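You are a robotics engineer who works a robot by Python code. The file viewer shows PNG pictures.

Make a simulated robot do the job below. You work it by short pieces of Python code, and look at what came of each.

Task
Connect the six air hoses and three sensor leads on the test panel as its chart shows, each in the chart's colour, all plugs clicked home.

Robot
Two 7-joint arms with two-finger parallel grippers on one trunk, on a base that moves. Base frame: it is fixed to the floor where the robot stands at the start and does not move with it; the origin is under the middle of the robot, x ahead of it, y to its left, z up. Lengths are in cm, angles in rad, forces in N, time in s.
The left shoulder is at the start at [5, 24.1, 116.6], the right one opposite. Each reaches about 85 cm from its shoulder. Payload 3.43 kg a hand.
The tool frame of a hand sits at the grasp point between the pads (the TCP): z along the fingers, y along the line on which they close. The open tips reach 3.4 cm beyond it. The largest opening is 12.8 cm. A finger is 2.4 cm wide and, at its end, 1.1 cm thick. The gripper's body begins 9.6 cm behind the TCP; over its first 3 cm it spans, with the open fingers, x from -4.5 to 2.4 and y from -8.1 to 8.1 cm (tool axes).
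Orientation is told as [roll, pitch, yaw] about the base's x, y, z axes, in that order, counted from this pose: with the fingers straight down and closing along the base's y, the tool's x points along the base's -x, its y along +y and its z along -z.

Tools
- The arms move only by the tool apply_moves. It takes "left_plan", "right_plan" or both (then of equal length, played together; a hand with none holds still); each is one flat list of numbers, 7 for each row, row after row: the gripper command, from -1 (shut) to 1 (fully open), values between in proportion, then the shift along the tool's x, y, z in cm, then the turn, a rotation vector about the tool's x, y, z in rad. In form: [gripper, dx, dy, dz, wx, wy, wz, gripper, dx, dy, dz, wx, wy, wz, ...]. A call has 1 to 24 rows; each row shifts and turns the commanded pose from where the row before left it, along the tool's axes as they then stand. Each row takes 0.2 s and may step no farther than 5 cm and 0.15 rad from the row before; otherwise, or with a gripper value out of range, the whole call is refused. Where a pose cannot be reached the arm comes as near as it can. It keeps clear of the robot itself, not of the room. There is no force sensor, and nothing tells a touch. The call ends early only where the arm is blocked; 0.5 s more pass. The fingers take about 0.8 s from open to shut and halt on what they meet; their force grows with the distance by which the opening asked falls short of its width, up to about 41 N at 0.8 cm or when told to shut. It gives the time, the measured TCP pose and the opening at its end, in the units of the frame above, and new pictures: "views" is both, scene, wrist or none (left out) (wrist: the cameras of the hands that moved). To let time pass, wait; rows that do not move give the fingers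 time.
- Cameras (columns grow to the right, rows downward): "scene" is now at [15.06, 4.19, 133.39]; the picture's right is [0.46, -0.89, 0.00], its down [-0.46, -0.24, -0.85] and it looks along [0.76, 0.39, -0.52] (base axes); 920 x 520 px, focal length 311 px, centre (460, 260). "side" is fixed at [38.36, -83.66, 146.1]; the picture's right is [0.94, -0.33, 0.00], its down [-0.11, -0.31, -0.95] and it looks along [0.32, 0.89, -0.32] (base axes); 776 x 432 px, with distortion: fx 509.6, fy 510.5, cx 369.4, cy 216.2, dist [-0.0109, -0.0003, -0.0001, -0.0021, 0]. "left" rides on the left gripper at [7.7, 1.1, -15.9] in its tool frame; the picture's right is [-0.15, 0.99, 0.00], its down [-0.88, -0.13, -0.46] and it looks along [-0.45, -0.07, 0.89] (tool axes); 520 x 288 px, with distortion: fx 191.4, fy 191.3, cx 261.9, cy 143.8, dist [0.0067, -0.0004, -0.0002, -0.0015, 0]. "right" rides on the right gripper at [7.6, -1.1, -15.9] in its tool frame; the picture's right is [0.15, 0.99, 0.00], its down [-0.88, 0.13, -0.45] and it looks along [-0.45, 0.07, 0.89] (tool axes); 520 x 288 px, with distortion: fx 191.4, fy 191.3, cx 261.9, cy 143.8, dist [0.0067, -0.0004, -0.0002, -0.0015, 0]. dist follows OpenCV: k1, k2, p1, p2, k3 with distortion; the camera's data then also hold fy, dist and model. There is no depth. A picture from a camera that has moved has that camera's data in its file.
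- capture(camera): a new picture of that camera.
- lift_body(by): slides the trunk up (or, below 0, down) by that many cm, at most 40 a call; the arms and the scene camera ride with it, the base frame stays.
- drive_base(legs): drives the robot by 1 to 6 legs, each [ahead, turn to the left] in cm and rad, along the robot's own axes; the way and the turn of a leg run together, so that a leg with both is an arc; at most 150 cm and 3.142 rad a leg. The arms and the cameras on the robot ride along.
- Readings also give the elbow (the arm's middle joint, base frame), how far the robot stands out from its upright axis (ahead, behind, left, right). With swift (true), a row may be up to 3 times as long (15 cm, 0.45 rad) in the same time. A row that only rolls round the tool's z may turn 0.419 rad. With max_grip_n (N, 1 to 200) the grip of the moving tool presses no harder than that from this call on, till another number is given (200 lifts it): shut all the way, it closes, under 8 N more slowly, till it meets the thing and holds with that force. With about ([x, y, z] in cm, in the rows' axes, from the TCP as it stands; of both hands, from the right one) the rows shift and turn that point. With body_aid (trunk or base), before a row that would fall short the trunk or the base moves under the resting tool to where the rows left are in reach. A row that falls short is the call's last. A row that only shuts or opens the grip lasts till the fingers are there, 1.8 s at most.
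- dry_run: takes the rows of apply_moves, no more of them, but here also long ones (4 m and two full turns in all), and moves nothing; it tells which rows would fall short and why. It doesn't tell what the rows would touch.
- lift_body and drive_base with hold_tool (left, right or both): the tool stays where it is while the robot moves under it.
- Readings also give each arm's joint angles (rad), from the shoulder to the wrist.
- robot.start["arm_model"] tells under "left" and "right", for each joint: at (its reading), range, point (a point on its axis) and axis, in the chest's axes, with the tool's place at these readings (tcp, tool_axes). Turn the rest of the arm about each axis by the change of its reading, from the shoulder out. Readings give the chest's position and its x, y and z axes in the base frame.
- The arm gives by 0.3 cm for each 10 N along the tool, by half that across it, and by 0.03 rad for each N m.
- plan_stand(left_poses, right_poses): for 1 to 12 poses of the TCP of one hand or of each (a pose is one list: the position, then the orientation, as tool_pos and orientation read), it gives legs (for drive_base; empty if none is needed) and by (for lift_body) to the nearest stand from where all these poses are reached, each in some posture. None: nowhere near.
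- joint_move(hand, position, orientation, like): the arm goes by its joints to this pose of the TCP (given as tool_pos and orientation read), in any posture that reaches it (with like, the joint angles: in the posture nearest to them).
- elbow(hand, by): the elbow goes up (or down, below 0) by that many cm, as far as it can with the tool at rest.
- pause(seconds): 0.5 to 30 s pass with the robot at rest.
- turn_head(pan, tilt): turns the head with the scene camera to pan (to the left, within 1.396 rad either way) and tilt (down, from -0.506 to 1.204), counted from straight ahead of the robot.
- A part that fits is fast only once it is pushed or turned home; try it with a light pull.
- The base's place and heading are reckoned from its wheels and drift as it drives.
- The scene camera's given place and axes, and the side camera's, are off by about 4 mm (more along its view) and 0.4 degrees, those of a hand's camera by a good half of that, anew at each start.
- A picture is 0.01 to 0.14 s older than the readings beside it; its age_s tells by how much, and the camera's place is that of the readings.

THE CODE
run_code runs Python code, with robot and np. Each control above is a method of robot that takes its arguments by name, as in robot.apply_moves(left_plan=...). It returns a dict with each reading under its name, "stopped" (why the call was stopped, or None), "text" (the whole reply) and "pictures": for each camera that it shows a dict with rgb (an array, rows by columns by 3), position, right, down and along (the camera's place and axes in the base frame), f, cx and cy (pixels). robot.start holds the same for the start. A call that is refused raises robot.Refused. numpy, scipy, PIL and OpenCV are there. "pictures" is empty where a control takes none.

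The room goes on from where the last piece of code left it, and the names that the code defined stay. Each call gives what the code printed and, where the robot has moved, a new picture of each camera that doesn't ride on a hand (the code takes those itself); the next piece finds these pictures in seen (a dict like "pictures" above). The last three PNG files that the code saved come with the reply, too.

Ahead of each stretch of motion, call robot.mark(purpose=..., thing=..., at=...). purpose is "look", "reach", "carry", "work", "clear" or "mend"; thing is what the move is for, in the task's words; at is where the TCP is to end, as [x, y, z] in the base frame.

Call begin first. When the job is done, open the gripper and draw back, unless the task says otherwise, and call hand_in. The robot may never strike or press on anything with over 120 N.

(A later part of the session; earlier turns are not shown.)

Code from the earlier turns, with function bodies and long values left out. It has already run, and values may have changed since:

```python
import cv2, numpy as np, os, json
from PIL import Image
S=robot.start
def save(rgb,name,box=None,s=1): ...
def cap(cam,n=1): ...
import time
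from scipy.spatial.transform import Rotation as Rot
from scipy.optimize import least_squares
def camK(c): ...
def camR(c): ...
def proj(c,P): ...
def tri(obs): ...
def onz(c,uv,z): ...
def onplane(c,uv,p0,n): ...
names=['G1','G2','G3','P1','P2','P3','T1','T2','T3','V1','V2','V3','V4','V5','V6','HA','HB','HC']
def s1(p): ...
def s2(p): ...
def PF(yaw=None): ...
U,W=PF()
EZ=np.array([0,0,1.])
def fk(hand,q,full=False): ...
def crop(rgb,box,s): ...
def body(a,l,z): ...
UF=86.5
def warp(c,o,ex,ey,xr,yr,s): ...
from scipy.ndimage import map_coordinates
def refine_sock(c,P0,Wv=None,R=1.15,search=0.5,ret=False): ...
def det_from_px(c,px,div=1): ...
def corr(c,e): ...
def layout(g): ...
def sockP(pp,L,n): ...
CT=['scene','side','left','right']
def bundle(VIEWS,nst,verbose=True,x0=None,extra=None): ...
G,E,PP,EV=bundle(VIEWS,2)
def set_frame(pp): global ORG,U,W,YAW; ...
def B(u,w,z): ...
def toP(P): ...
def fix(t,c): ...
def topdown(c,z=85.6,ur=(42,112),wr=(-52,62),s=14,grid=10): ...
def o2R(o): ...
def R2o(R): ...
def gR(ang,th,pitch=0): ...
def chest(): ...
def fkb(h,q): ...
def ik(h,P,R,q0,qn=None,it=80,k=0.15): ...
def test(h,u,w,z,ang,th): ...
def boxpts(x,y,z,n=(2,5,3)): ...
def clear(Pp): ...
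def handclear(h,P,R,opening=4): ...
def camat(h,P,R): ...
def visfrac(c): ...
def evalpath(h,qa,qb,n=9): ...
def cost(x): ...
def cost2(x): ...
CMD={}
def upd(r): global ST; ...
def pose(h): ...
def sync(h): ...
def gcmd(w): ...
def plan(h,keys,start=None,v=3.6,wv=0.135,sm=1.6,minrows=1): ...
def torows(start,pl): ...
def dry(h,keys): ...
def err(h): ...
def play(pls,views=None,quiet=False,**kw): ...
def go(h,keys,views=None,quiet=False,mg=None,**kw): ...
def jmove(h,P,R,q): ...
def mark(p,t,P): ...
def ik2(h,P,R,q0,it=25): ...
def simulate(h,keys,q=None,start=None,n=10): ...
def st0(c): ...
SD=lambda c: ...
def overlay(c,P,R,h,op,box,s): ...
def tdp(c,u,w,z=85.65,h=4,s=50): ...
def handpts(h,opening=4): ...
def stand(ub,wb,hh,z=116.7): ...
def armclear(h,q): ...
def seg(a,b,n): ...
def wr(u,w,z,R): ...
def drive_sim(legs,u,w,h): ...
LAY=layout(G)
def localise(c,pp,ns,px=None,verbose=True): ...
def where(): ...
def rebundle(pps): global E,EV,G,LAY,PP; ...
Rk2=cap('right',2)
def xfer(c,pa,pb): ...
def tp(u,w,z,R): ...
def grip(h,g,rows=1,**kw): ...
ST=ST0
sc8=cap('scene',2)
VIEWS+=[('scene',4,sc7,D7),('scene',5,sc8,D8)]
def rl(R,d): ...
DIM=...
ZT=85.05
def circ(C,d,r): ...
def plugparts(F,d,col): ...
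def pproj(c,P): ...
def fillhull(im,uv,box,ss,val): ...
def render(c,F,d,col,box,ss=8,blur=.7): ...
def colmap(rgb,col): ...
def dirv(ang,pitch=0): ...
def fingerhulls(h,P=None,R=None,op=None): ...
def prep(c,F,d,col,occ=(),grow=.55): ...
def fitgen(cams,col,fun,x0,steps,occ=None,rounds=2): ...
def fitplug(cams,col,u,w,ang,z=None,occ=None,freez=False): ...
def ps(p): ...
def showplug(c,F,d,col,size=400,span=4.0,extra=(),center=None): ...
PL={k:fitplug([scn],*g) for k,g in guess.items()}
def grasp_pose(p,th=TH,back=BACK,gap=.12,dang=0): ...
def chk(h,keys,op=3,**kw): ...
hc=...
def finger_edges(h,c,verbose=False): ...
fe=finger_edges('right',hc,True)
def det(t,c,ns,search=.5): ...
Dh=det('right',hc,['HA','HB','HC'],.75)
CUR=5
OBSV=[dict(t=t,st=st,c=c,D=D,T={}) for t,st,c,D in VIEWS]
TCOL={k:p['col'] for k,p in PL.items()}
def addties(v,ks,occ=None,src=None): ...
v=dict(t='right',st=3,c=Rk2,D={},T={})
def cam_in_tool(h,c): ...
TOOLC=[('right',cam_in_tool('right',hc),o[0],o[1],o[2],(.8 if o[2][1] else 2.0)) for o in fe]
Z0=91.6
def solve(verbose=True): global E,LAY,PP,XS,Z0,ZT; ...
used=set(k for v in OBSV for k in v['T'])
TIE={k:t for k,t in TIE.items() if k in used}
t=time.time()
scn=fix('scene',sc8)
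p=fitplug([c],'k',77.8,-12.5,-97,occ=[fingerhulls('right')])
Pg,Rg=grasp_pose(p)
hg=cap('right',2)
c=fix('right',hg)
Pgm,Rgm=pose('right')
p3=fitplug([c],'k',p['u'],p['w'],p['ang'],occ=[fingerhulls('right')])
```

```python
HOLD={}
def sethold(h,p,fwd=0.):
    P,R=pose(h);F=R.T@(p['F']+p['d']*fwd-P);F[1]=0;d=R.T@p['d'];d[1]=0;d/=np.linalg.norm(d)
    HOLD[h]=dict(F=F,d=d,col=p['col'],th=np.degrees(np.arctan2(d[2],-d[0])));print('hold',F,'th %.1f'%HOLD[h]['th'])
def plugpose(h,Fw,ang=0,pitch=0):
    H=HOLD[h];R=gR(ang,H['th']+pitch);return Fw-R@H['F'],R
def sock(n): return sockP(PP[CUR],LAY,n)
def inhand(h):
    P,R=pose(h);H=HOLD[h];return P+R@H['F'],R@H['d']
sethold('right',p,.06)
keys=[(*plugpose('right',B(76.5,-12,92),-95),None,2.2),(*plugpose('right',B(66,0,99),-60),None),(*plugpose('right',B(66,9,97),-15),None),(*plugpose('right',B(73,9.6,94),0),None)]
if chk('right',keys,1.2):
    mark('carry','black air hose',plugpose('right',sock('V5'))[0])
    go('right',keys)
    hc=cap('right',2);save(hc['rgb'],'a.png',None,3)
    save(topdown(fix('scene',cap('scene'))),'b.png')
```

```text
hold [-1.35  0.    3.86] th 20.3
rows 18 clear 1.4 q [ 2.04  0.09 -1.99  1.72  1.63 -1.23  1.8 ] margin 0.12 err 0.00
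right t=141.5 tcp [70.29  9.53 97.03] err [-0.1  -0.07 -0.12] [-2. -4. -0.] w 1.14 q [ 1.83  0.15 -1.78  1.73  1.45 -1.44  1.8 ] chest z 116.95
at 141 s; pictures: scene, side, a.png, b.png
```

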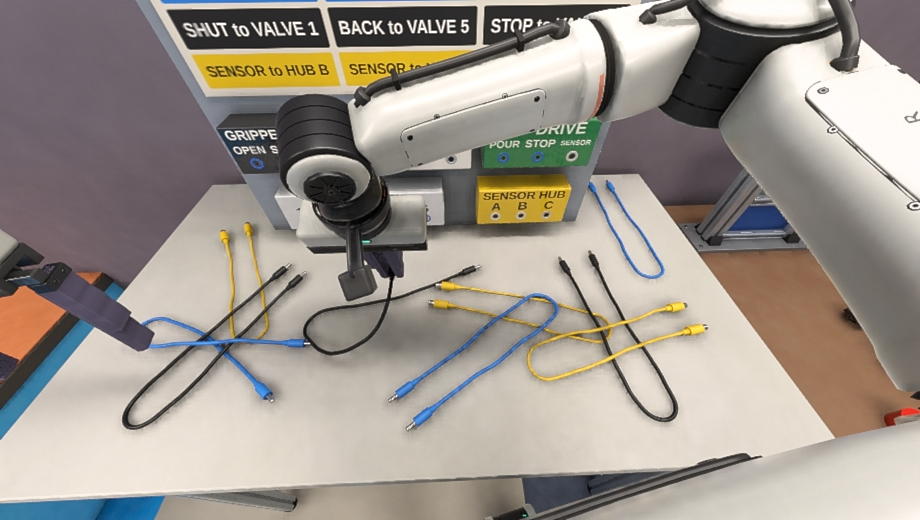

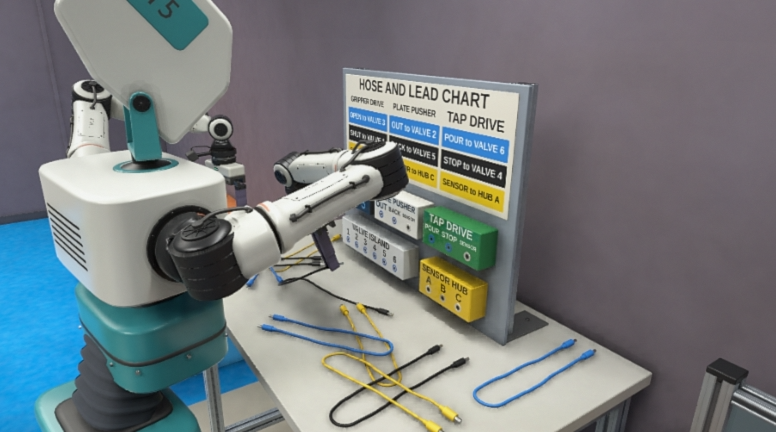

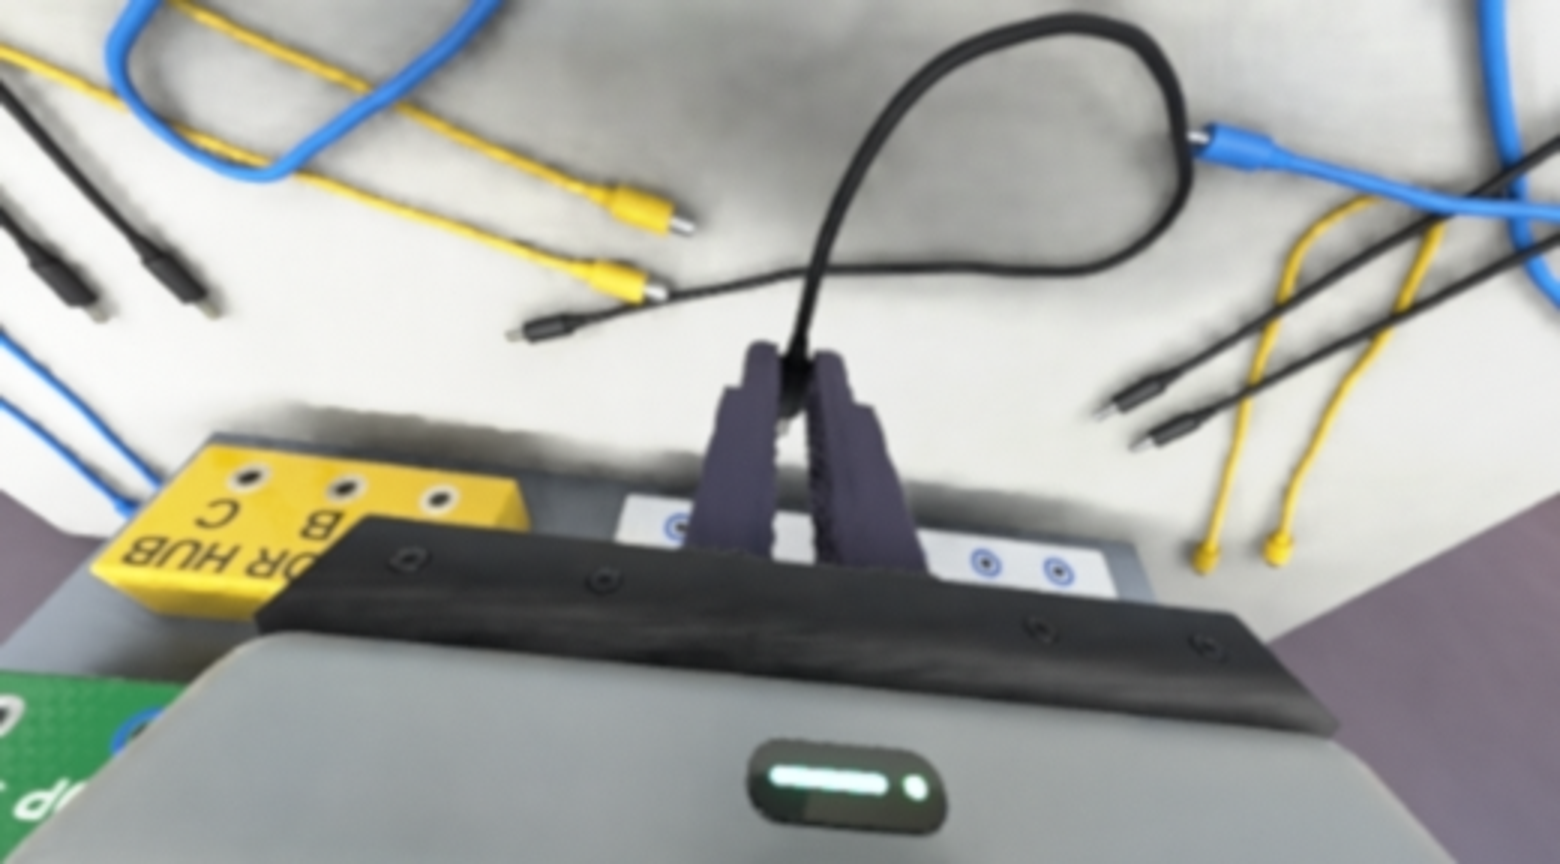

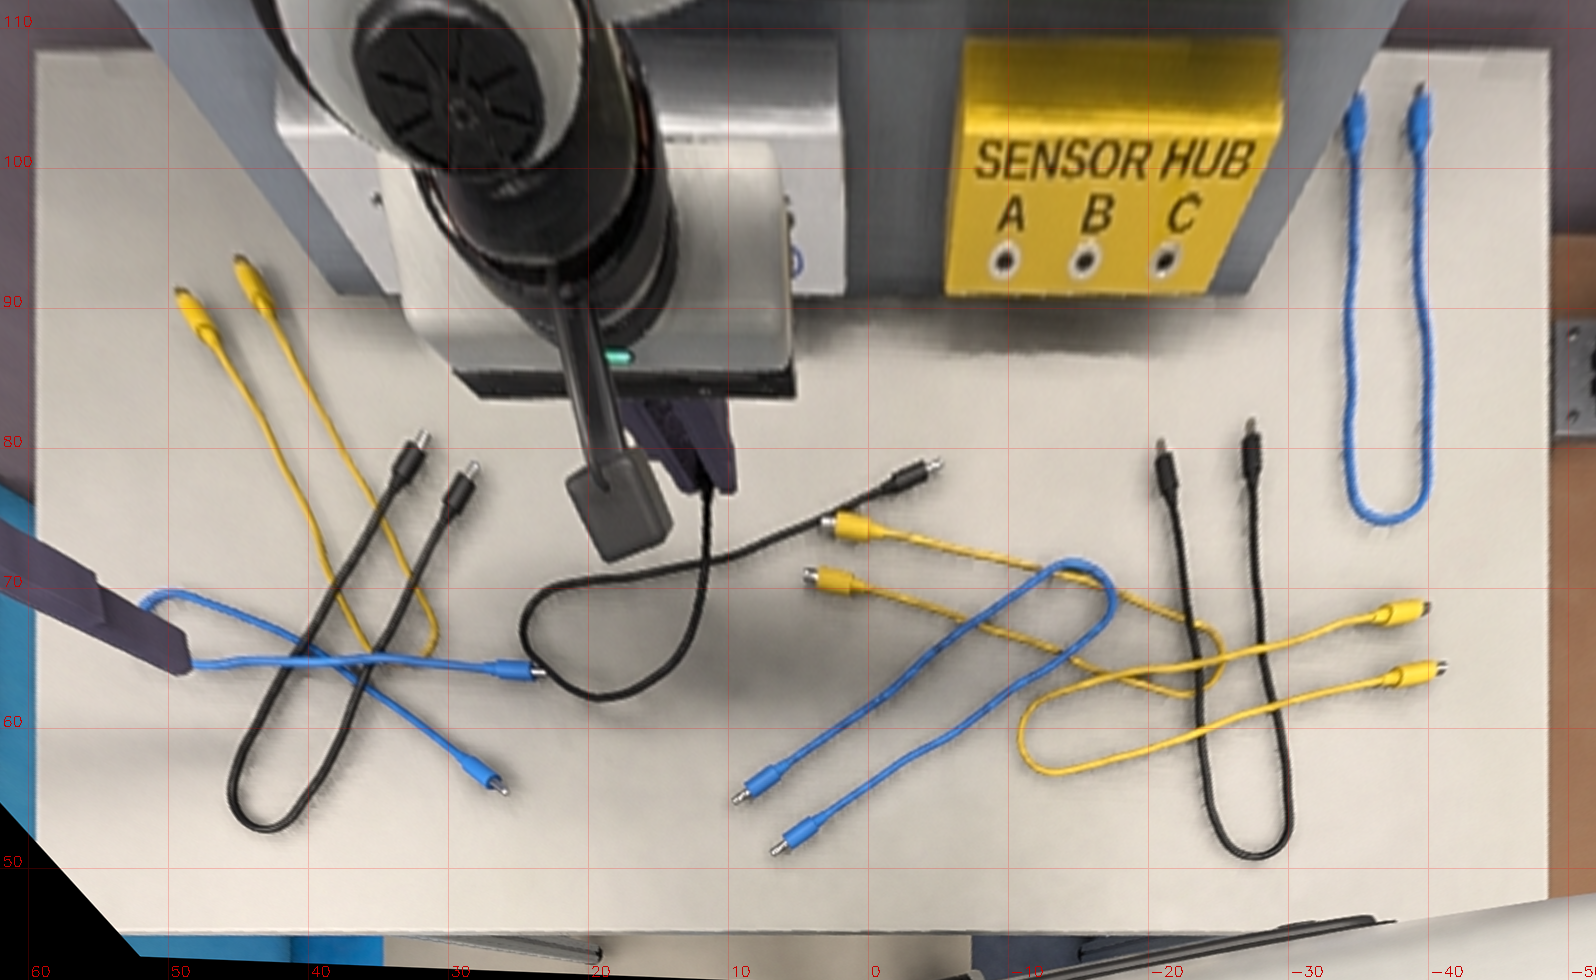

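```python
def visible(h,c,n,R=1.25):
    c=dict(c);c['_R']=camR(c);S_=sock(n);X=(S_-c['position'])@c['_R']
    if X[2]<3: return False
    uv=pproj(c,circ(S_,U,R));H,Wd=c['rgb'].shape[:2]
    if uv.min()<4 or uv[:,0].max()>Wd-4 or uv[:,1].max()>H-4: return False
    P,Rr=pose(h);m=np.zeros((H,Wd),np.uint8);box=np.array([0,0,Wd,H])
    hs=fingerhulls(h)+[P+boxpts((-2.45,2.5),(-6.5,6.5),(-13.5,-9.55),(2,2,2))@Rr.T]
    for o in hs: fillhull(m,pproj(c,o),box,1,1)
    return not m[uv[:,1].astype(int),uv[:,0].astype(int)].any()
def handview(h,hc,skip=(),search=.5,maxcost=.16,add=True):
    c=fix(h,hc);D={};msg=[]
    for n in names:
        if n in skip or n in USED or not visible(h,c,n): continue
        uv,f,d=refine_sock(c,sock(n),search=search)
        msg.append('%s %.2f %s'%(n,f,d))
        if f<maxcost: D[n]=uv
    print(' | '.join(msg))
    v=dict(t=h,st=CUR,c=hc,D=D,T={})
    if add and D: OBSV.append(v)
    return v
USED=set()
v=handview('right',hc);addties(v,['kF1','kF2','kL1'],fingerhulls('right'))
TIE={k:t for k,t in TIE.items() if k in set(k for v in OBSV for k in v['T'])}
solve()
c=fix('right',hc);F,d=inhand('right')
save(showplug(c,F,d,'k',700,extra=fingerhulls('right')),'b.png')
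```

```text
HB 0.03 [ 0.05 -0.18] | HC 0.02 [-0.03 -0.18]
kF1 0.12 -0.16 0.93 | kF2 0.16 -0.12 0.95 | kL1 0.10 -0.51 0.96 | 
Z0 91.48(0.11) ZT 84.93(0.11) panel [83.0548, 25.5117, 0.2395] [0.0952, 0.0888, 0.0019]
[[ 0.14 -0.13  0.18  3.95 -1.78  2.94]
 [ 0.05  0.38  0.49 -3.27 -1.86 -2.58]
 [-0.   -0.   -0.    0.   -0.    0.  ]
 [-0.4   0.02 -0.16 -1.99 -1.06 -4.5 ]]
rms/sigma [0.5, 0.7, 0.5, 0.4, 0.5, 0.5, 0.4, 0.5, 0.6, 0.2, 0.8] [-0.5  0.3 -0.5  0.1  0.2  0.1 -0.1 -0.4 -0.6 -0.7 -0.6 -0.7]
right [ 0.02  0.05  0.02 -2.75  1.42 -1.04]
right [-0.02  0.   -0.02 -0.02 -0.5  -0.07]
right [ 0.06 -0.02 -0.01  0.97 -0.12  0.09]
at 141 s; pictures: b.png
```

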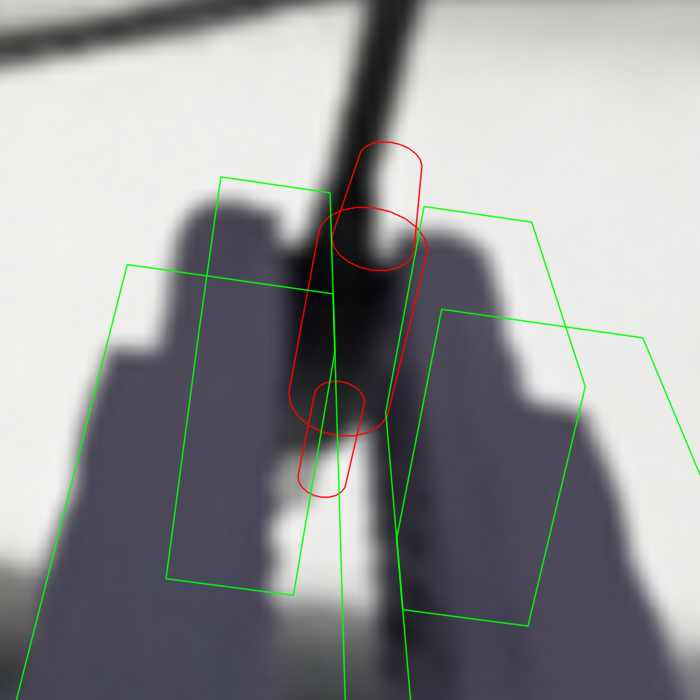

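```python
MOUNT={}
for h in ('left','right'):
    c0=S['pictures'][h];P0=np.array(S[h+'_tool_pos']);R0_=o2R(S[h+'_orientation']);MOUNT[h]=(R0_.T@(c0['position']-P0),R0_.T@camR(c0));print(h,MOUNT[h][0])
def tool_from_cam(h,c):
    R=camR(c)@MOUNT[h][1].T;return c['position']-R@MOUNT[h][0],R
def hcap(h,n=2):
    c=cap(h,n);P,R=tool_from_cam(h,c);ST[h+'_tool_pos']=P.tolist();ST[h+'_orientation']=R2o(R).tolist();return c
a=pose('right');b=tool_from_cam('right',hc);print(toP(a[0]),toP(b[0]),toP(CMD['right'][0]),Rot.from_matrix(a[1].T@b[1]).as_rotvec()*1000)
hc2=hcap('right');print(toP(pose('right')[0]),err('right'),hc2['age_s'])
print('old cam in tool',TOOLC[0][1]['position'])
ct=dict(hc);ct['position']=MOUNT['right'][0];ct['right'],ct['down'],ct['along']=MOUNT['right'][1].T
CTOOL={'right':ct}
print(proj(ct,[1.2,0,3.4]),proj(TOOLC[0][1],[1.2,0,3.4]))
c=fix('right',hc2);F,d=inhand('right')
save(showplug(c,F,d,'k',700,extra=fingerhulls('right')),'b.png')
```

```text
left [  7.73   1.12 -15.92]
right [  7.54  -1.22 -15.86]
[70.22  9.59 97.03] [70.32  9.54 97.06] [70.32  9.66 97.15] [-0.8  -0.95  1.78]
[70.32  9.54 97.06] (array([ 0.  , -0.12, -0.09]), array([-0., -0.,  0.])) 0.029
old cam in tool [  7.65  -0.92 -15.92]
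[264.66 115.24] [261.79 115.34]
at 141 s; pictures: b.png
```

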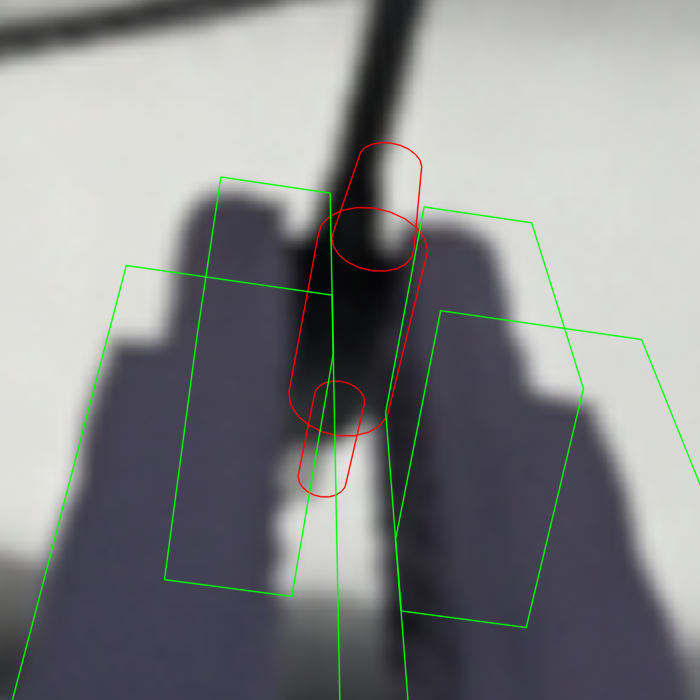

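```python
def axes(r,d,a):
    u,_,vt=np.linalg.svd(np.array([r,d,a]).T);return u@vt
print(MOUNT['right'][1].T.round(4).tolist(),MOUNT['left'][1].T.round(4).tolist())
MOUNT={'right':(np.array([7.6,-1.1,-15.9]),MOUNT['right'][1]),'left':(np.array([7.7,1.1,-15.9]),MOUNT['left'][1])}
def setcam(c,h,P,R):
    c=dict(c);c['position']=P+R@MOUNT[h][0];c['right'],c['down'],c['along']=(R@MOUNT[h][1]).T;c.pop('_R',None);return c
def rawpose(h): return np.array(ST.get(h+'_raw',(ST[h+'_tool_pos'],))[0]),o2R(ST.get(h+'_raw',(0,ST[h+'_orientation']))[1])
def hcap(h,n=2):
    c=cap(h,n);P,R=tool_from_cam(h,c);P0,R0_=rawpose(h);ST[h+'_raw']=(P0.tolist(),R2o(R0_).tolist())
    P=(P+P0)/2;R=R0_@Rot.from_rotvec(Rot.from_matrix(R0_.T@R).as_rotvec()/2).as_matrix()
    ST[h+'_tool_pos']=P.tolist();ST[h+'_orientation']=R2o(R).tolist();return setcam(c,h,P,R)
CTOOL={h:setcam(S['pictures'][h],h,np.zeros(3),np.eye(3)) for h in ('left','right')}
TOOLC=[('right',CTOOL['right'],*t[2:]) for t in TOOLC]
ST['right_tool_pos']=a[0].tolist();ST['right_orientation']=R2o(a[1]).tolist()
hc=hcap('right');OBSV[-1]['c']=hc
# lateral constraints from the held plug and the shut fingers
def mid_constraints(h,c,zs=(2.6,1.6)):
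    "centre between the two outer finger edges at the tips"
    ct=fix(h,CTOOL[h]);op=ST[h+'_width'];g=c['rgb'].astype(np.float32).mean(-1);out=[]
    for z in zs:
        e=[]
        for s in (-1,1):
            A=np.array([1.2,s*(op/2+1.08),z]);a=proj(ct,A);b=proj(ct,A+[0,s*.1,0]);n=(b-a)/np.linalg.norm(b-a);t=np.linspace(-5,5,51)
            v=map_coordinates(g,[a[1]+t*n[1]-.5,a[0]+t*n[0]-.5],order=3);dv=np.abs(np.gradient(v));w=np.maximum(dv-dv.max()*.5,0)
            if np.ptp(v)>45: e.append(a+n*(w@t/w.sum()))
        if len(e)==2: out.append((h,CTOOL[h],(e[0]+e[1])/2,np.array([1.2,0,z]),np.array([0,0,1.]),.35));print('mid',z,(e[0]+e[1])/2-proj(ct,[1.2,0,z]),'span',np.linalg.norm(e[0]-e[1]),np.linalg.norm(proj(ct,[1.2,op/2+1.1,z])-proj(ct,[1.2,-op/2-1.1,z])))
    return out
solve(False);TOOLC+=mid_constraints('right',hc);solve()
c=fix('right',hc);F,d=inhand('right')
save(showplug(c,F,d,'k',700,extra=fingerhulls('right')),'b.png')
```

```text
[[0.1463, 0.9892, 0.0007], [-0.8813, 0.1307, -0.454], [-0.4492, 0.0659, 0.891]] [[-0.1463, 0.9892, -0.0001], [-0.8802, -0.1303, -0.4563], [-0.4514, -0.0667, 0.8898]]
mid 2.6 [-1.07 -0.16] span 31.47828171182134 32.56541835424093
mid 1.6 [-1.39 -0.2 ] span 33.79261062432169 34.10495575486544
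Z0 91.47(0.11) ZT 84.91(0.11) panel [83.146, 25.6222, 0.24] [0.0925, 0.0795, 0.0019]
[[ 0.09 -0.19  0.25  3.92 -2.09  2.64]
 [ 0.08  0.35  0.59 -3.26 -2.28 -2.8 ]
 [-0.   -0.    0.    0.    0.    0.  ]
 [-0.17 -0.03 -0.19 -4.48 -1.26 -4.62]]
rms/sigma [0.5, 0.8, 0.5, 0.4, 0.5, 0.5, 0.4, 0.6, 0.6, 0.3, 0.5] [-0.2  0.1 -0.8 -0.2 -0.1 -0.2  0.2 -0.7 -0.9 -1.  -0.9 -1.   0.3  1.1]
right [-0.03  0.01  0.02 -1.64  0.41 -1.2 ]
right [-0.03 -0.02 -0.03  0.27 -0.87  0.14]
right [ 0.    0.   -0.01  0.21 -0.62 -0.38]
at 141 s; pictures: b.png
```

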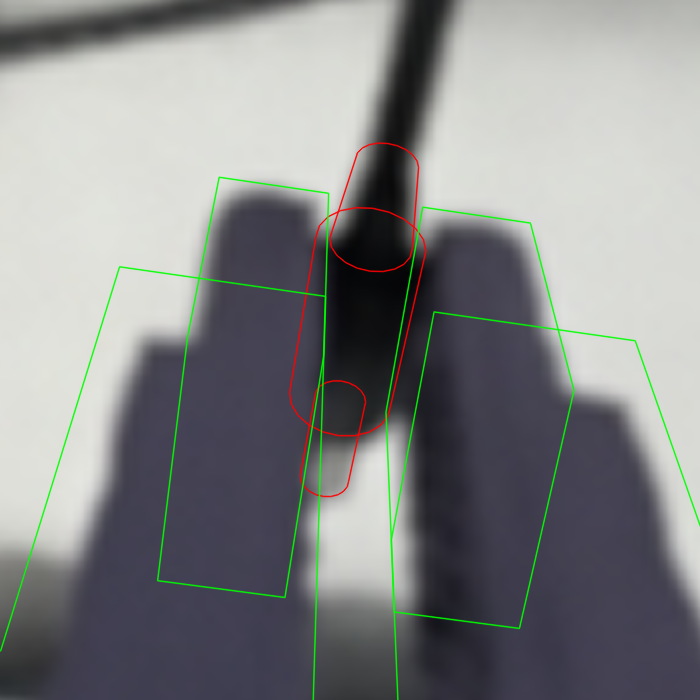

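```python
def localfit(h,hc,v,verbose=True):
    "camera pose relative to the panel from this view's sockets, with the readings as prior; returns corrected camera and tool pose"
    c0=fix(h,hc);c0['_R']=camR(c0);X=np.array([sock(n) for n in v['D']]);Y=np.array(list(v['D'].values()))
    def cc(e):
        c=corr(c0,e);c['_R']=camR(c);return c
    f=lambda e:np.r_[((pproj(cc(e),X)-Y)/.15).ravel(),e/[.13,.13,.13,.003,.003,.003]]
    o=least_squares(f,np.zeros(6),loss='soft_l1');c=cc(o.x)
    ct=fix(h,CTOOL[h]);R=camR(c)@camR(ct).T;P=c['position']-R@ct['position']
    if verbose: print('local',o.x*[1,1,1,1e3,1e3,1e3],'res px %.2f'%(np.abs(f(o.x)[:-6]).max()*.15))
    return c,P,R
def uwz(d): return np.array([d@U,d@W,d[2]])
def measure(h,n,show=True,skip=(),add=True):
    hc=hcap(h);v=handview(h,hc,skip=skip,add=add);H=HOLD[h]
    if v['D']: c,P,R=localfit(h,hc,v)
    else: c=fix(h,hc);P,R=pose(h);print('NO SOCKETS')
    F=P+R@H['F'];d=R@H['d'];tip=F+d*DIM[H['col']]['pl'];S_=sock(n)
    print('tip-socket',uwz(tip-S_),'dir',uwz(d),'| by readings',uwz(inhand(h)[0]+d*DIM[H['col']]['pl']-S_),'| by cmd',uwz(CMD[h][0]+CMD[h][1]@(H['F']+H['d']*DIM[H['col']]['pl'])-S_))
    if show:
        ex=[circ(sock(m),U,r) for m in names for r in (.3,.9) if abs(LAY[m][1]-LAY[n][1])<1 and abs(LAY[m][0]-LAY[n][0])<16]
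        big=np.array(Image.fromarray(hc['rgb']).resize((1400,775),Image.BICUBIC))
        a=showplug(c,F,d,H['col'],700,3.5,ex,center=tip);raw=showplug(c,F+1e3*W,d,H['col'],700,3.5,center=tip)
        save(np.vstack([big,np.hstack([a,raw])]),'m.png')
    return dict(c=c,P=P,R=R,F=F,d=d,tip=tip,hc=hc,v=v)
k=plugpose('right',sock('V5')-U*2.4)
keys=[(k[0]-U*4,k[1],None,3),(*k,None,2)]
if chk('right',keys,1.2):
    go('right',keys);M=measure('right','V5')
```

```text
rows 7 clear 2.7 q [ 1.74  0.13 -1.82  1.32  1.43 -1.33  1.44] margin 0.53 err 0.00
right t=143.3 tcp [81.47  9.69 94.63] err [-0.03  0.09  0.01] [-1. -1.  3.] w 1.14 q [ 1.74  0.13 -1.82  1.33  1.43 -1.33  1.45] chest z 116.71
V1 0.04 [0.03 0.09] | V2 0.03 [0.   0.07] | V3 0.02 [-0.02  0.05] | HA 0.01 [-0.11 -0.11] | HB 0.02 [-0.11 -0.11]
local [-0.09 -0.02 -0.07 -0.37  2.65  3.79] res px 0.09
tip-socket [-1.03 -0.06  0.09] dir [ 1. -0.  0.] | by readings [-0.97 -0.02  0.04] | by cmd [-1.  0.  0.]
at 144 s; pictures: scene, side, m.png
```

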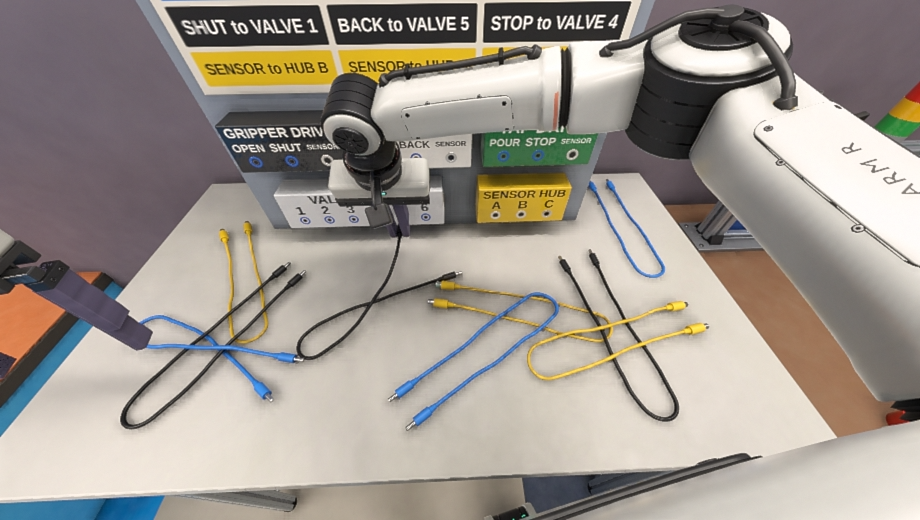

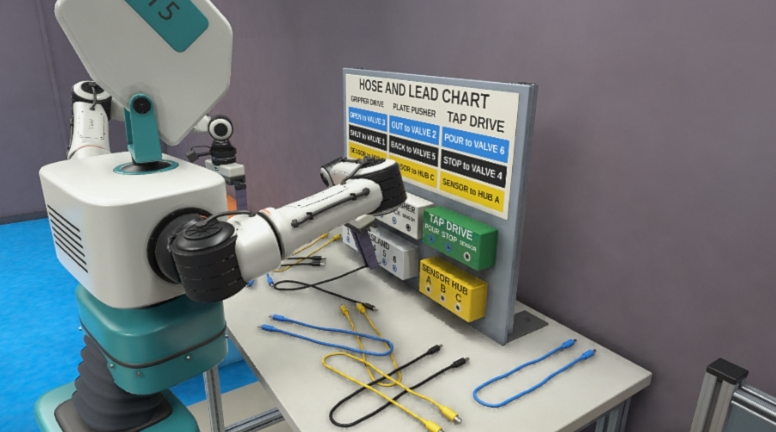

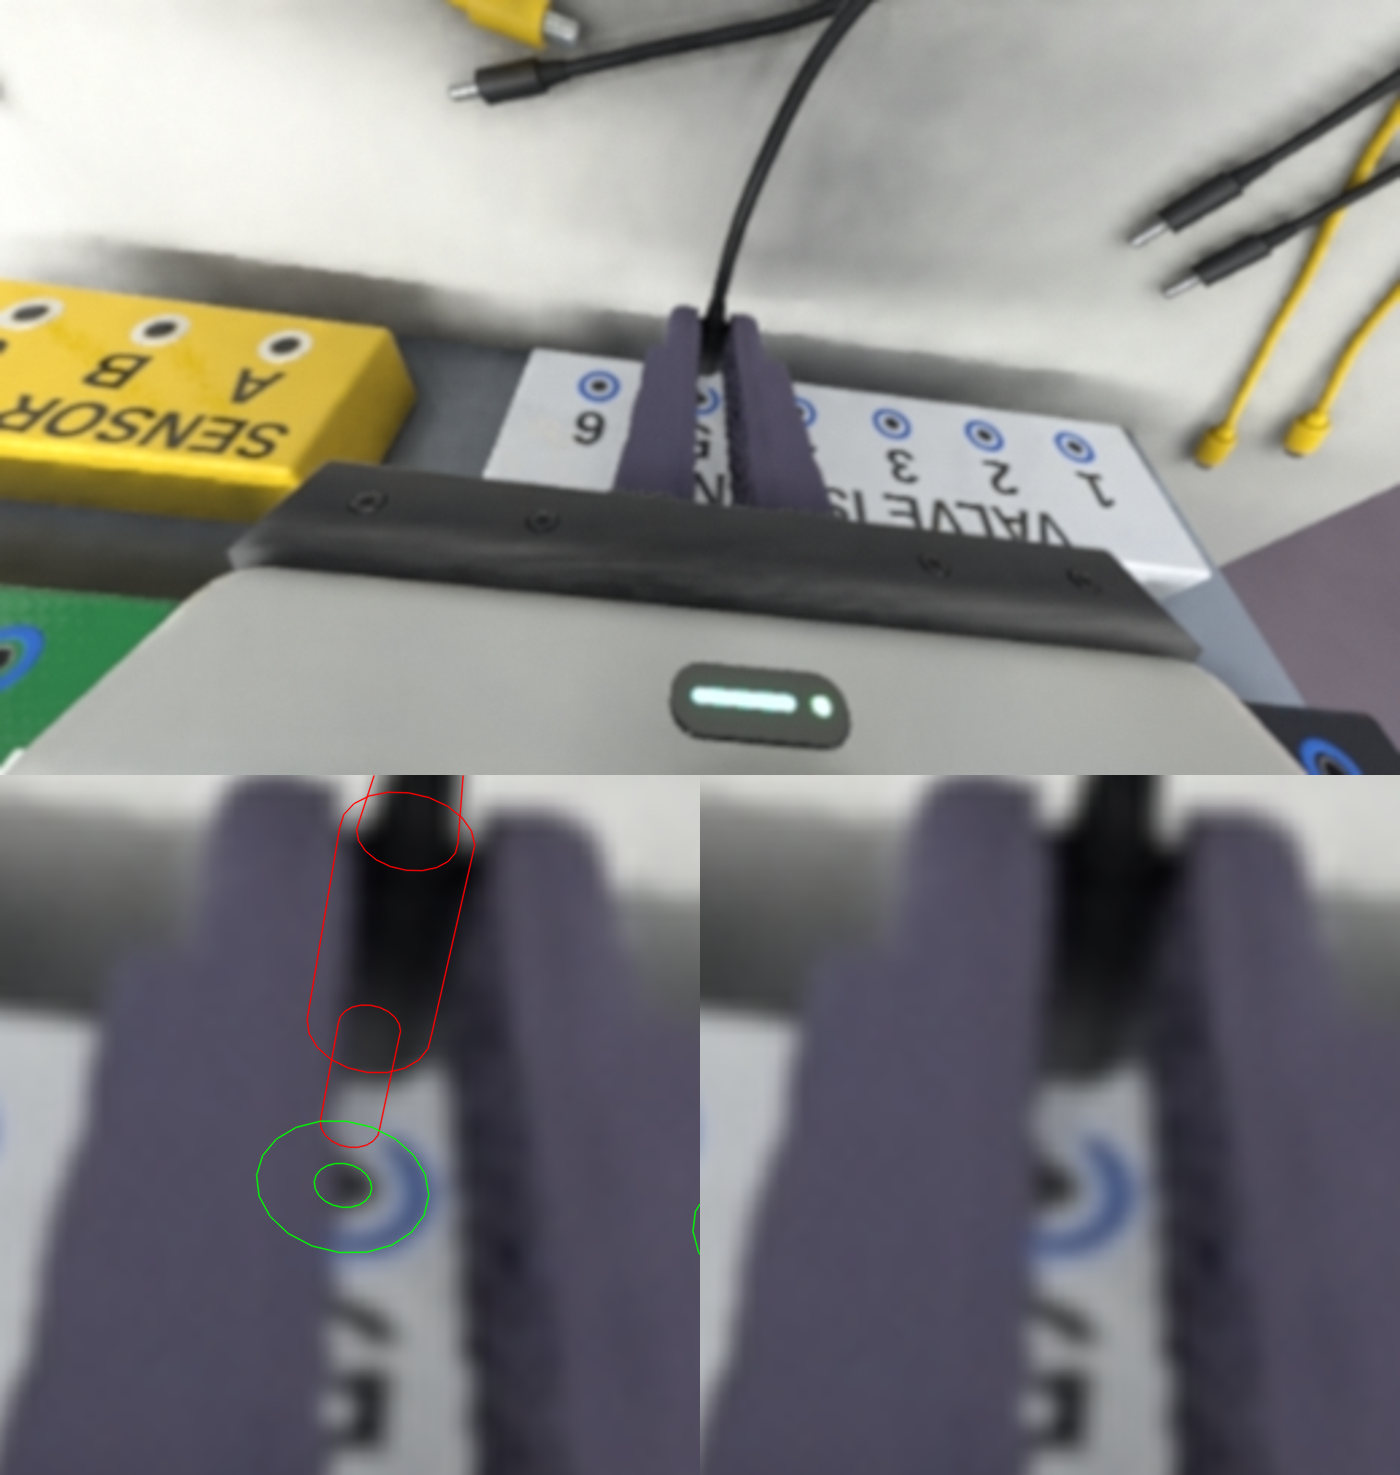

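```python
def shift(h,d,v=.7,g=None,**kw):
    P,R=CMD[h];return go(h,[(P+d,R,g,v)],sm=1.0,**kw)
def status(h,n,show=True):
    hc=hcap(h);v=handview(h,hc,add=False,skip=(n,));H=HOLD[h];c,P,R=localfit(h,hc,v,False) if v['D'] else (fix(h,hc),*pose(h))
    F=P+R@H['F'];Fc=CMD[h][0]+CMD[h][1]@H['F']
    print('F-socket seen',uwz(F-sock(n)),'read',uwz(inhand(h)[0]-sock(n)),'cmd',uwz(Fc-sock(n)),'rot err',(err(h)[1]*1000).round())
    im=np.hstack([showplug(c,F,R@H['d'],H['col'],600,3.5,[circ(sock(n),U,r) for r in (.3,.9)],center=F),showplug(c,F+1e3*W,U,H['col'],600,3.5,center=F)])
    return dict(c=c,F=F,im=im,hc=hc,e=uwz(F-sock(n)))
e=uwz(M['tip']-sock('V5'));corr_=-(e[1]*W+(e[2]+.03)*EZ)
mark('work','black air hose',plugpose('right',sock('V5'))[0])
P,R=CMD['right']
go('right',[(P+corr_+U*.6,R,None,.7),(P+corr_+U*1.8,R,None,.5)],sm=1.0)
s1=status('right','V5');save(s1['im'],'a.png')
```

```text
right t=144.9 tcp [83.02  9.53 94.42] err [-0.27 -0.13 -0.08] [-1.  2.  1.] w 1.14 q [ 1.72  0.11 -1.81  1.25  1.44 -1.33  1.38] chest z 116.71
V1 0.05 [0.11 0.1 ] | V2 0.04 [0.08 0.09] | V3 0.02 [0.05 0.07] | V6 0.02 [-0.04  0.01] | HA 0.01 [-0.08 -0.04] | HB 0.03 [-0.09 -0.05]
F-socket seen [-0.87 -0.03 -0.08] read [-0.79 -0.02 -0.2 ] cmd [-0.6   0.06 -0.12] rot err [-1.  2.  1.]
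at 145 s; pictures: scene, side, a.png
```

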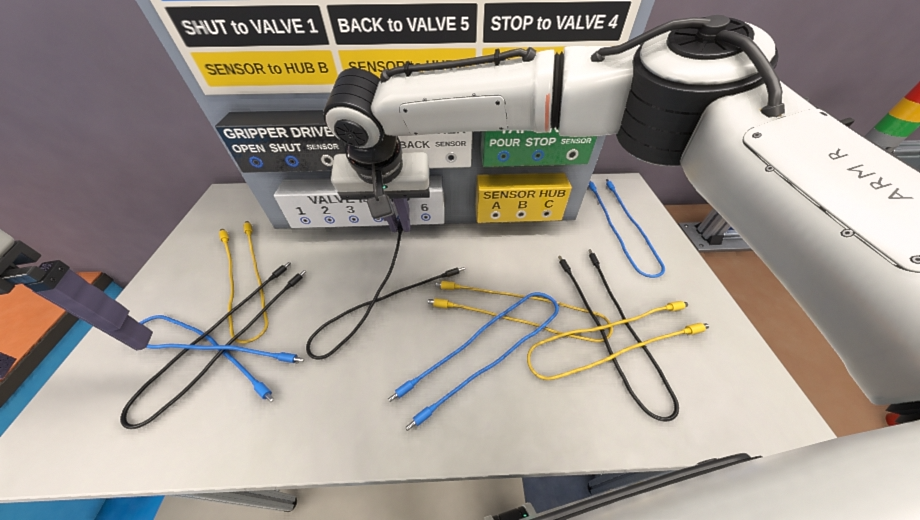

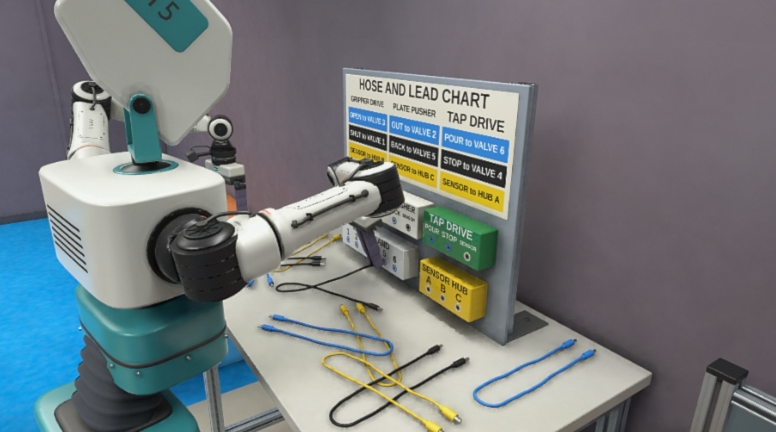

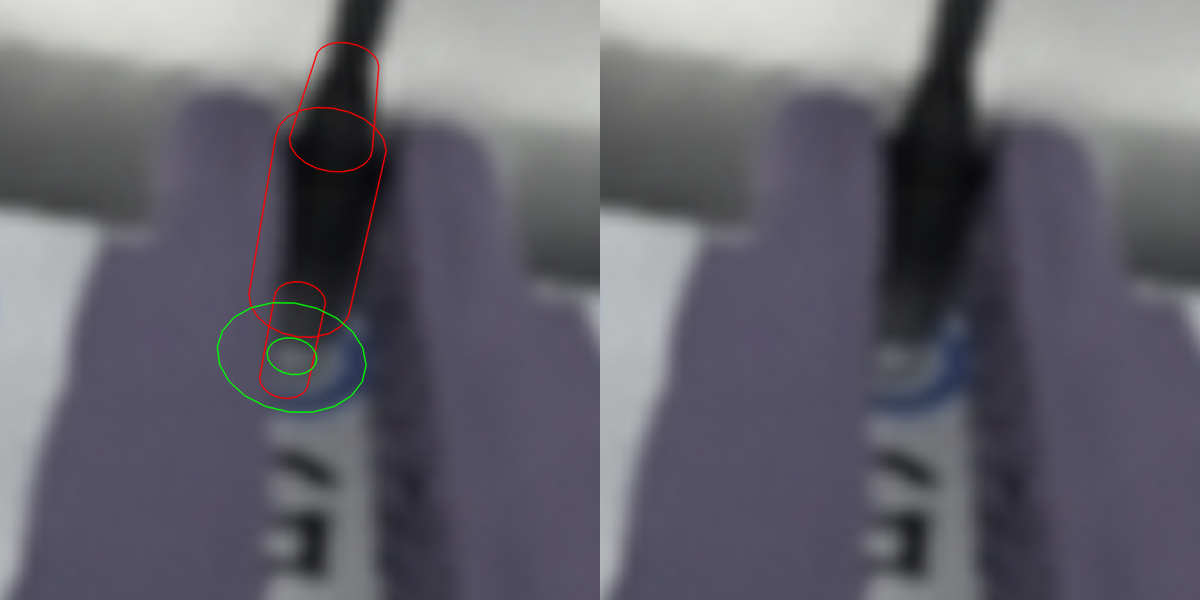

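```python
shift('right',U*.95+EZ*.04,.4)
s2=status('right','V5');save(s2['im'],'a.png')
```

```text
right t=145.8 tcp [83.49  9.7  94.52] err [-0.75  0.05 -0.02] [ 0. 15. -2.] w 1.14 q [ 1.72  0.1  -1.81  1.21  1.45 -1.33  1.35] chest z 116.73
V1 0.07 [0.04 0.15] | V2 0.03 [0.03 0.14] | V3 0.03 [0.02 0.13] | V6 0.03 [-0.03  0.05] | HA 0.01 [-0.06 -0.01] | HB 0.02 [-0.06 -0.02]
F-socket seen [-0.52 -0.03 -0.07] read [-0.47 -0.01 -0.19] cmd [ 0.35  0.06 -0.08] rot err [ 1. 15. -0.]
at 146 s; pictures: scene, side, a.png
```

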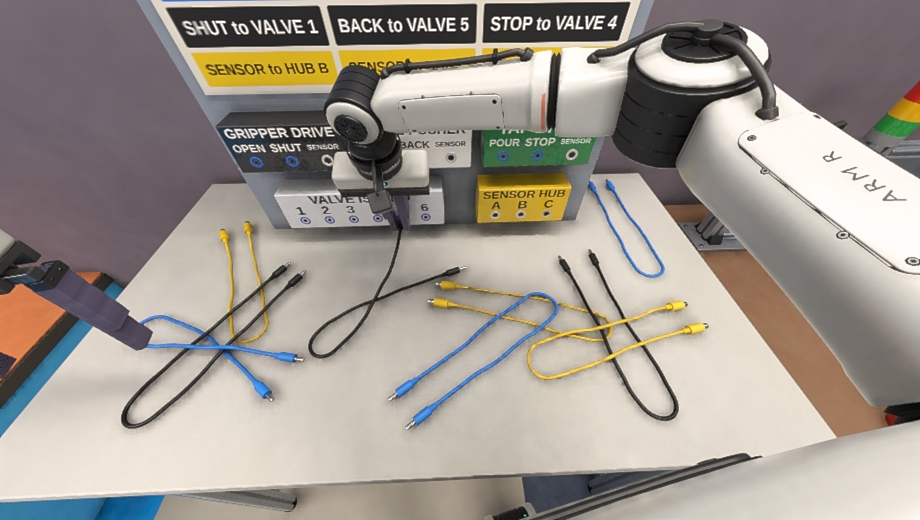

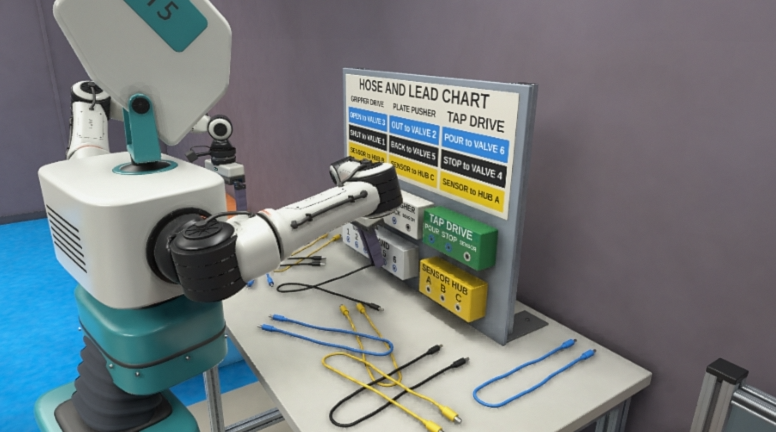

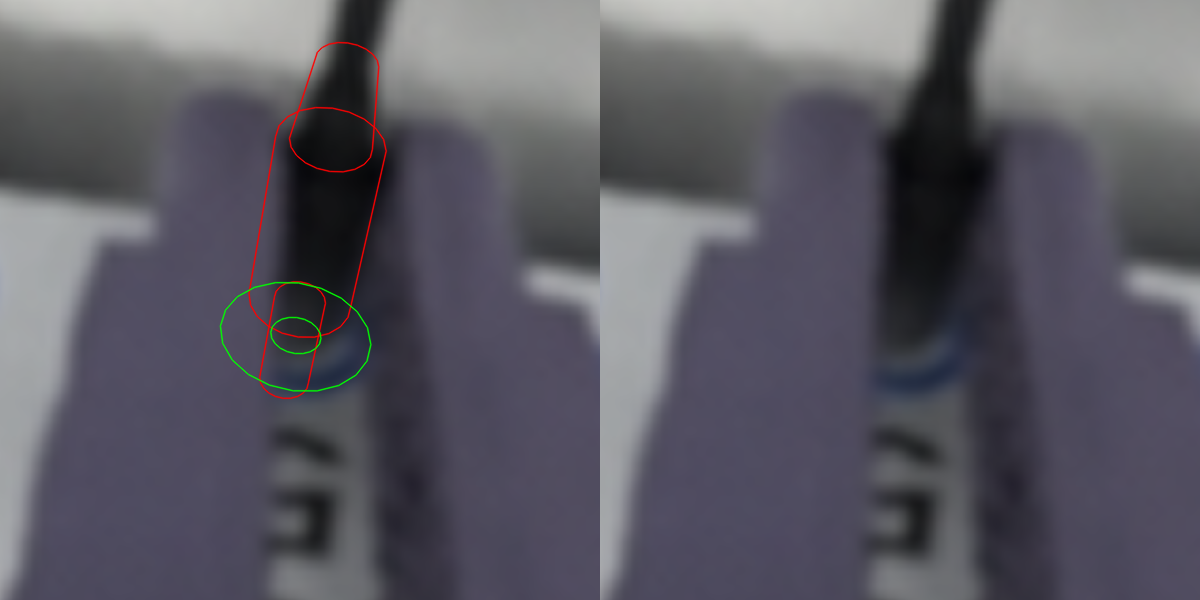

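```python
shift('right',U*.4+EZ*.04,.25)
s3=status('right','V5');save(s3['im'],'a.png')
```

```text
right t=146.5 tcp [83.91  9.71 94.44] err [-0.73  0.06 -0.14] [ 0. 15. -2.] w 1.14 q [ 1.71  0.1  -1.81  1.19  1.46 -1.33  1.33] chest z 116.73
V1 0.07 [0.09 0.14] | V2 0.04 [0.06 0.12] | V3 0.03 [0.04 0.09] | V6 0.03 [-0.08  0.  ] | HA 0.02 [-0.17 -0.06] | HB 0.02 [-0.19 -0.07]
F-socket seen [-0.09 -0.03 -0.07] read [ 0.01  0.01 -0.22] cmd [ 0.75  0.06 -0.04] rot err [ 0. 14. -1.]
at 147 s; pictures: scene, side, a.png
```

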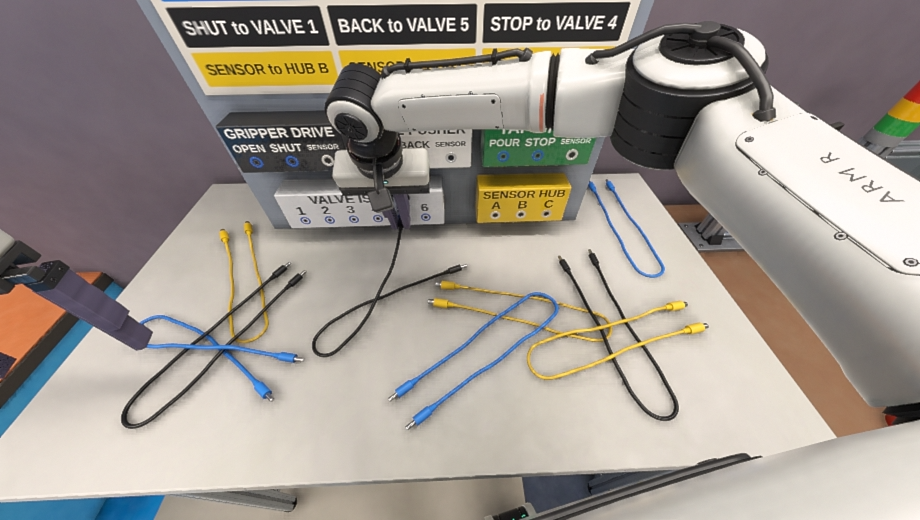

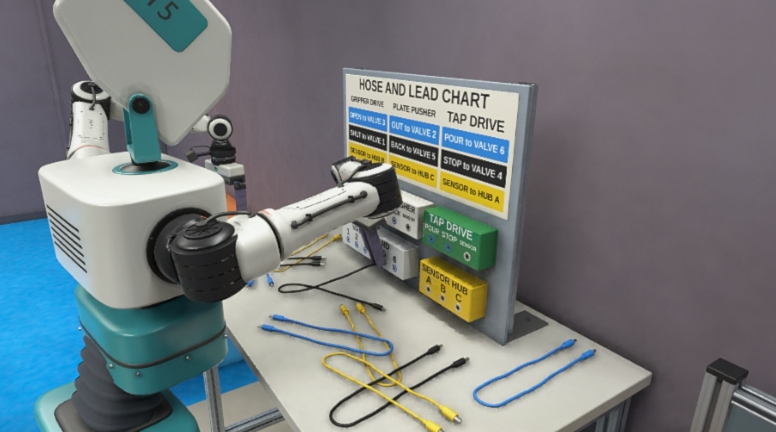

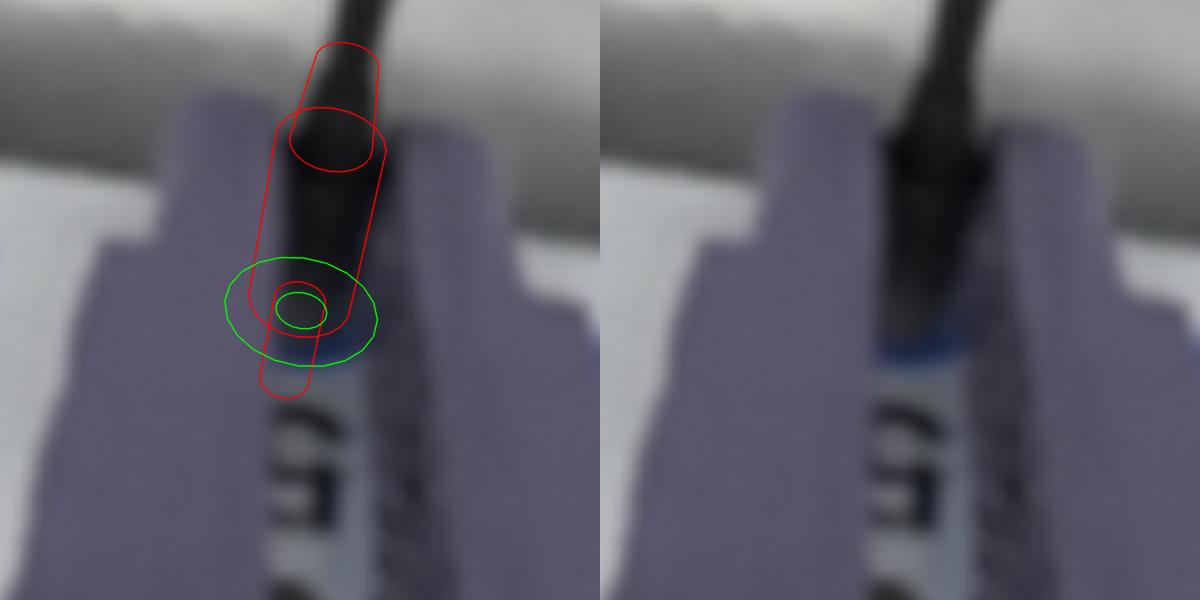

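```python
shift('right',U*.25,.25)
s4=status('right','V5')
shift('right',-U*1.5-EZ*.04,.7)
s5=status('right','V5');save(np.vstack([s4['im'],s5['im']]),'a.png')
```

```text
right t=147.2 tcp [83.93  9.72 94.45] err [-0.96  0.06 -0.13] [ 3. 23. -1.] w 1.14 q [ 1.71  0.09 -1.8   1.18  1.46 -1.33  1.32] chest z 116.73
V1 0.07 [0.02 0.15] | V2 0.05 [-0.    0.12] | V3 0.03 [-0.02  0.09] | V6 0.03 [-0.1   0.01] | HA 0.02 [-0.15 -0.06] | HB 0.02 [-0.15 -0.07]
F-socket seen [-0.09 -0.03 -0.07] read [-0.03  0.04 -0.19] cmd [ 1.    0.06 -0.04] rot err [ 2. 22. -1.]
right t=148.2 tcp [83.77  9.47 94.44] err [ 0.38 -0.19 -0.1 ] [ -5. -15.   1.] w 1.14 q [ 1.72  0.12 -1.81  1.25  1.41 -1.32  1.38] chest z 116.71
V1 0.06 [0.08 0.15] | V2 0.04 [0.07 0.12] | V3 0.02 [0.06 0.1 ] | V6 0.02 [-0.    0.02] | HA 0.01 [-0.03 -0.03] | HB 0.02 [-0.03 -0.06]
F-socket seen [-0.1  -0.04 -0.09] read [-0.06 -0.06 -0.19] cmd [-0.5   0.06 -0.08] rot err [ -6. -16.   0.]
at 148 s; pictures: scene, side, a.png
```

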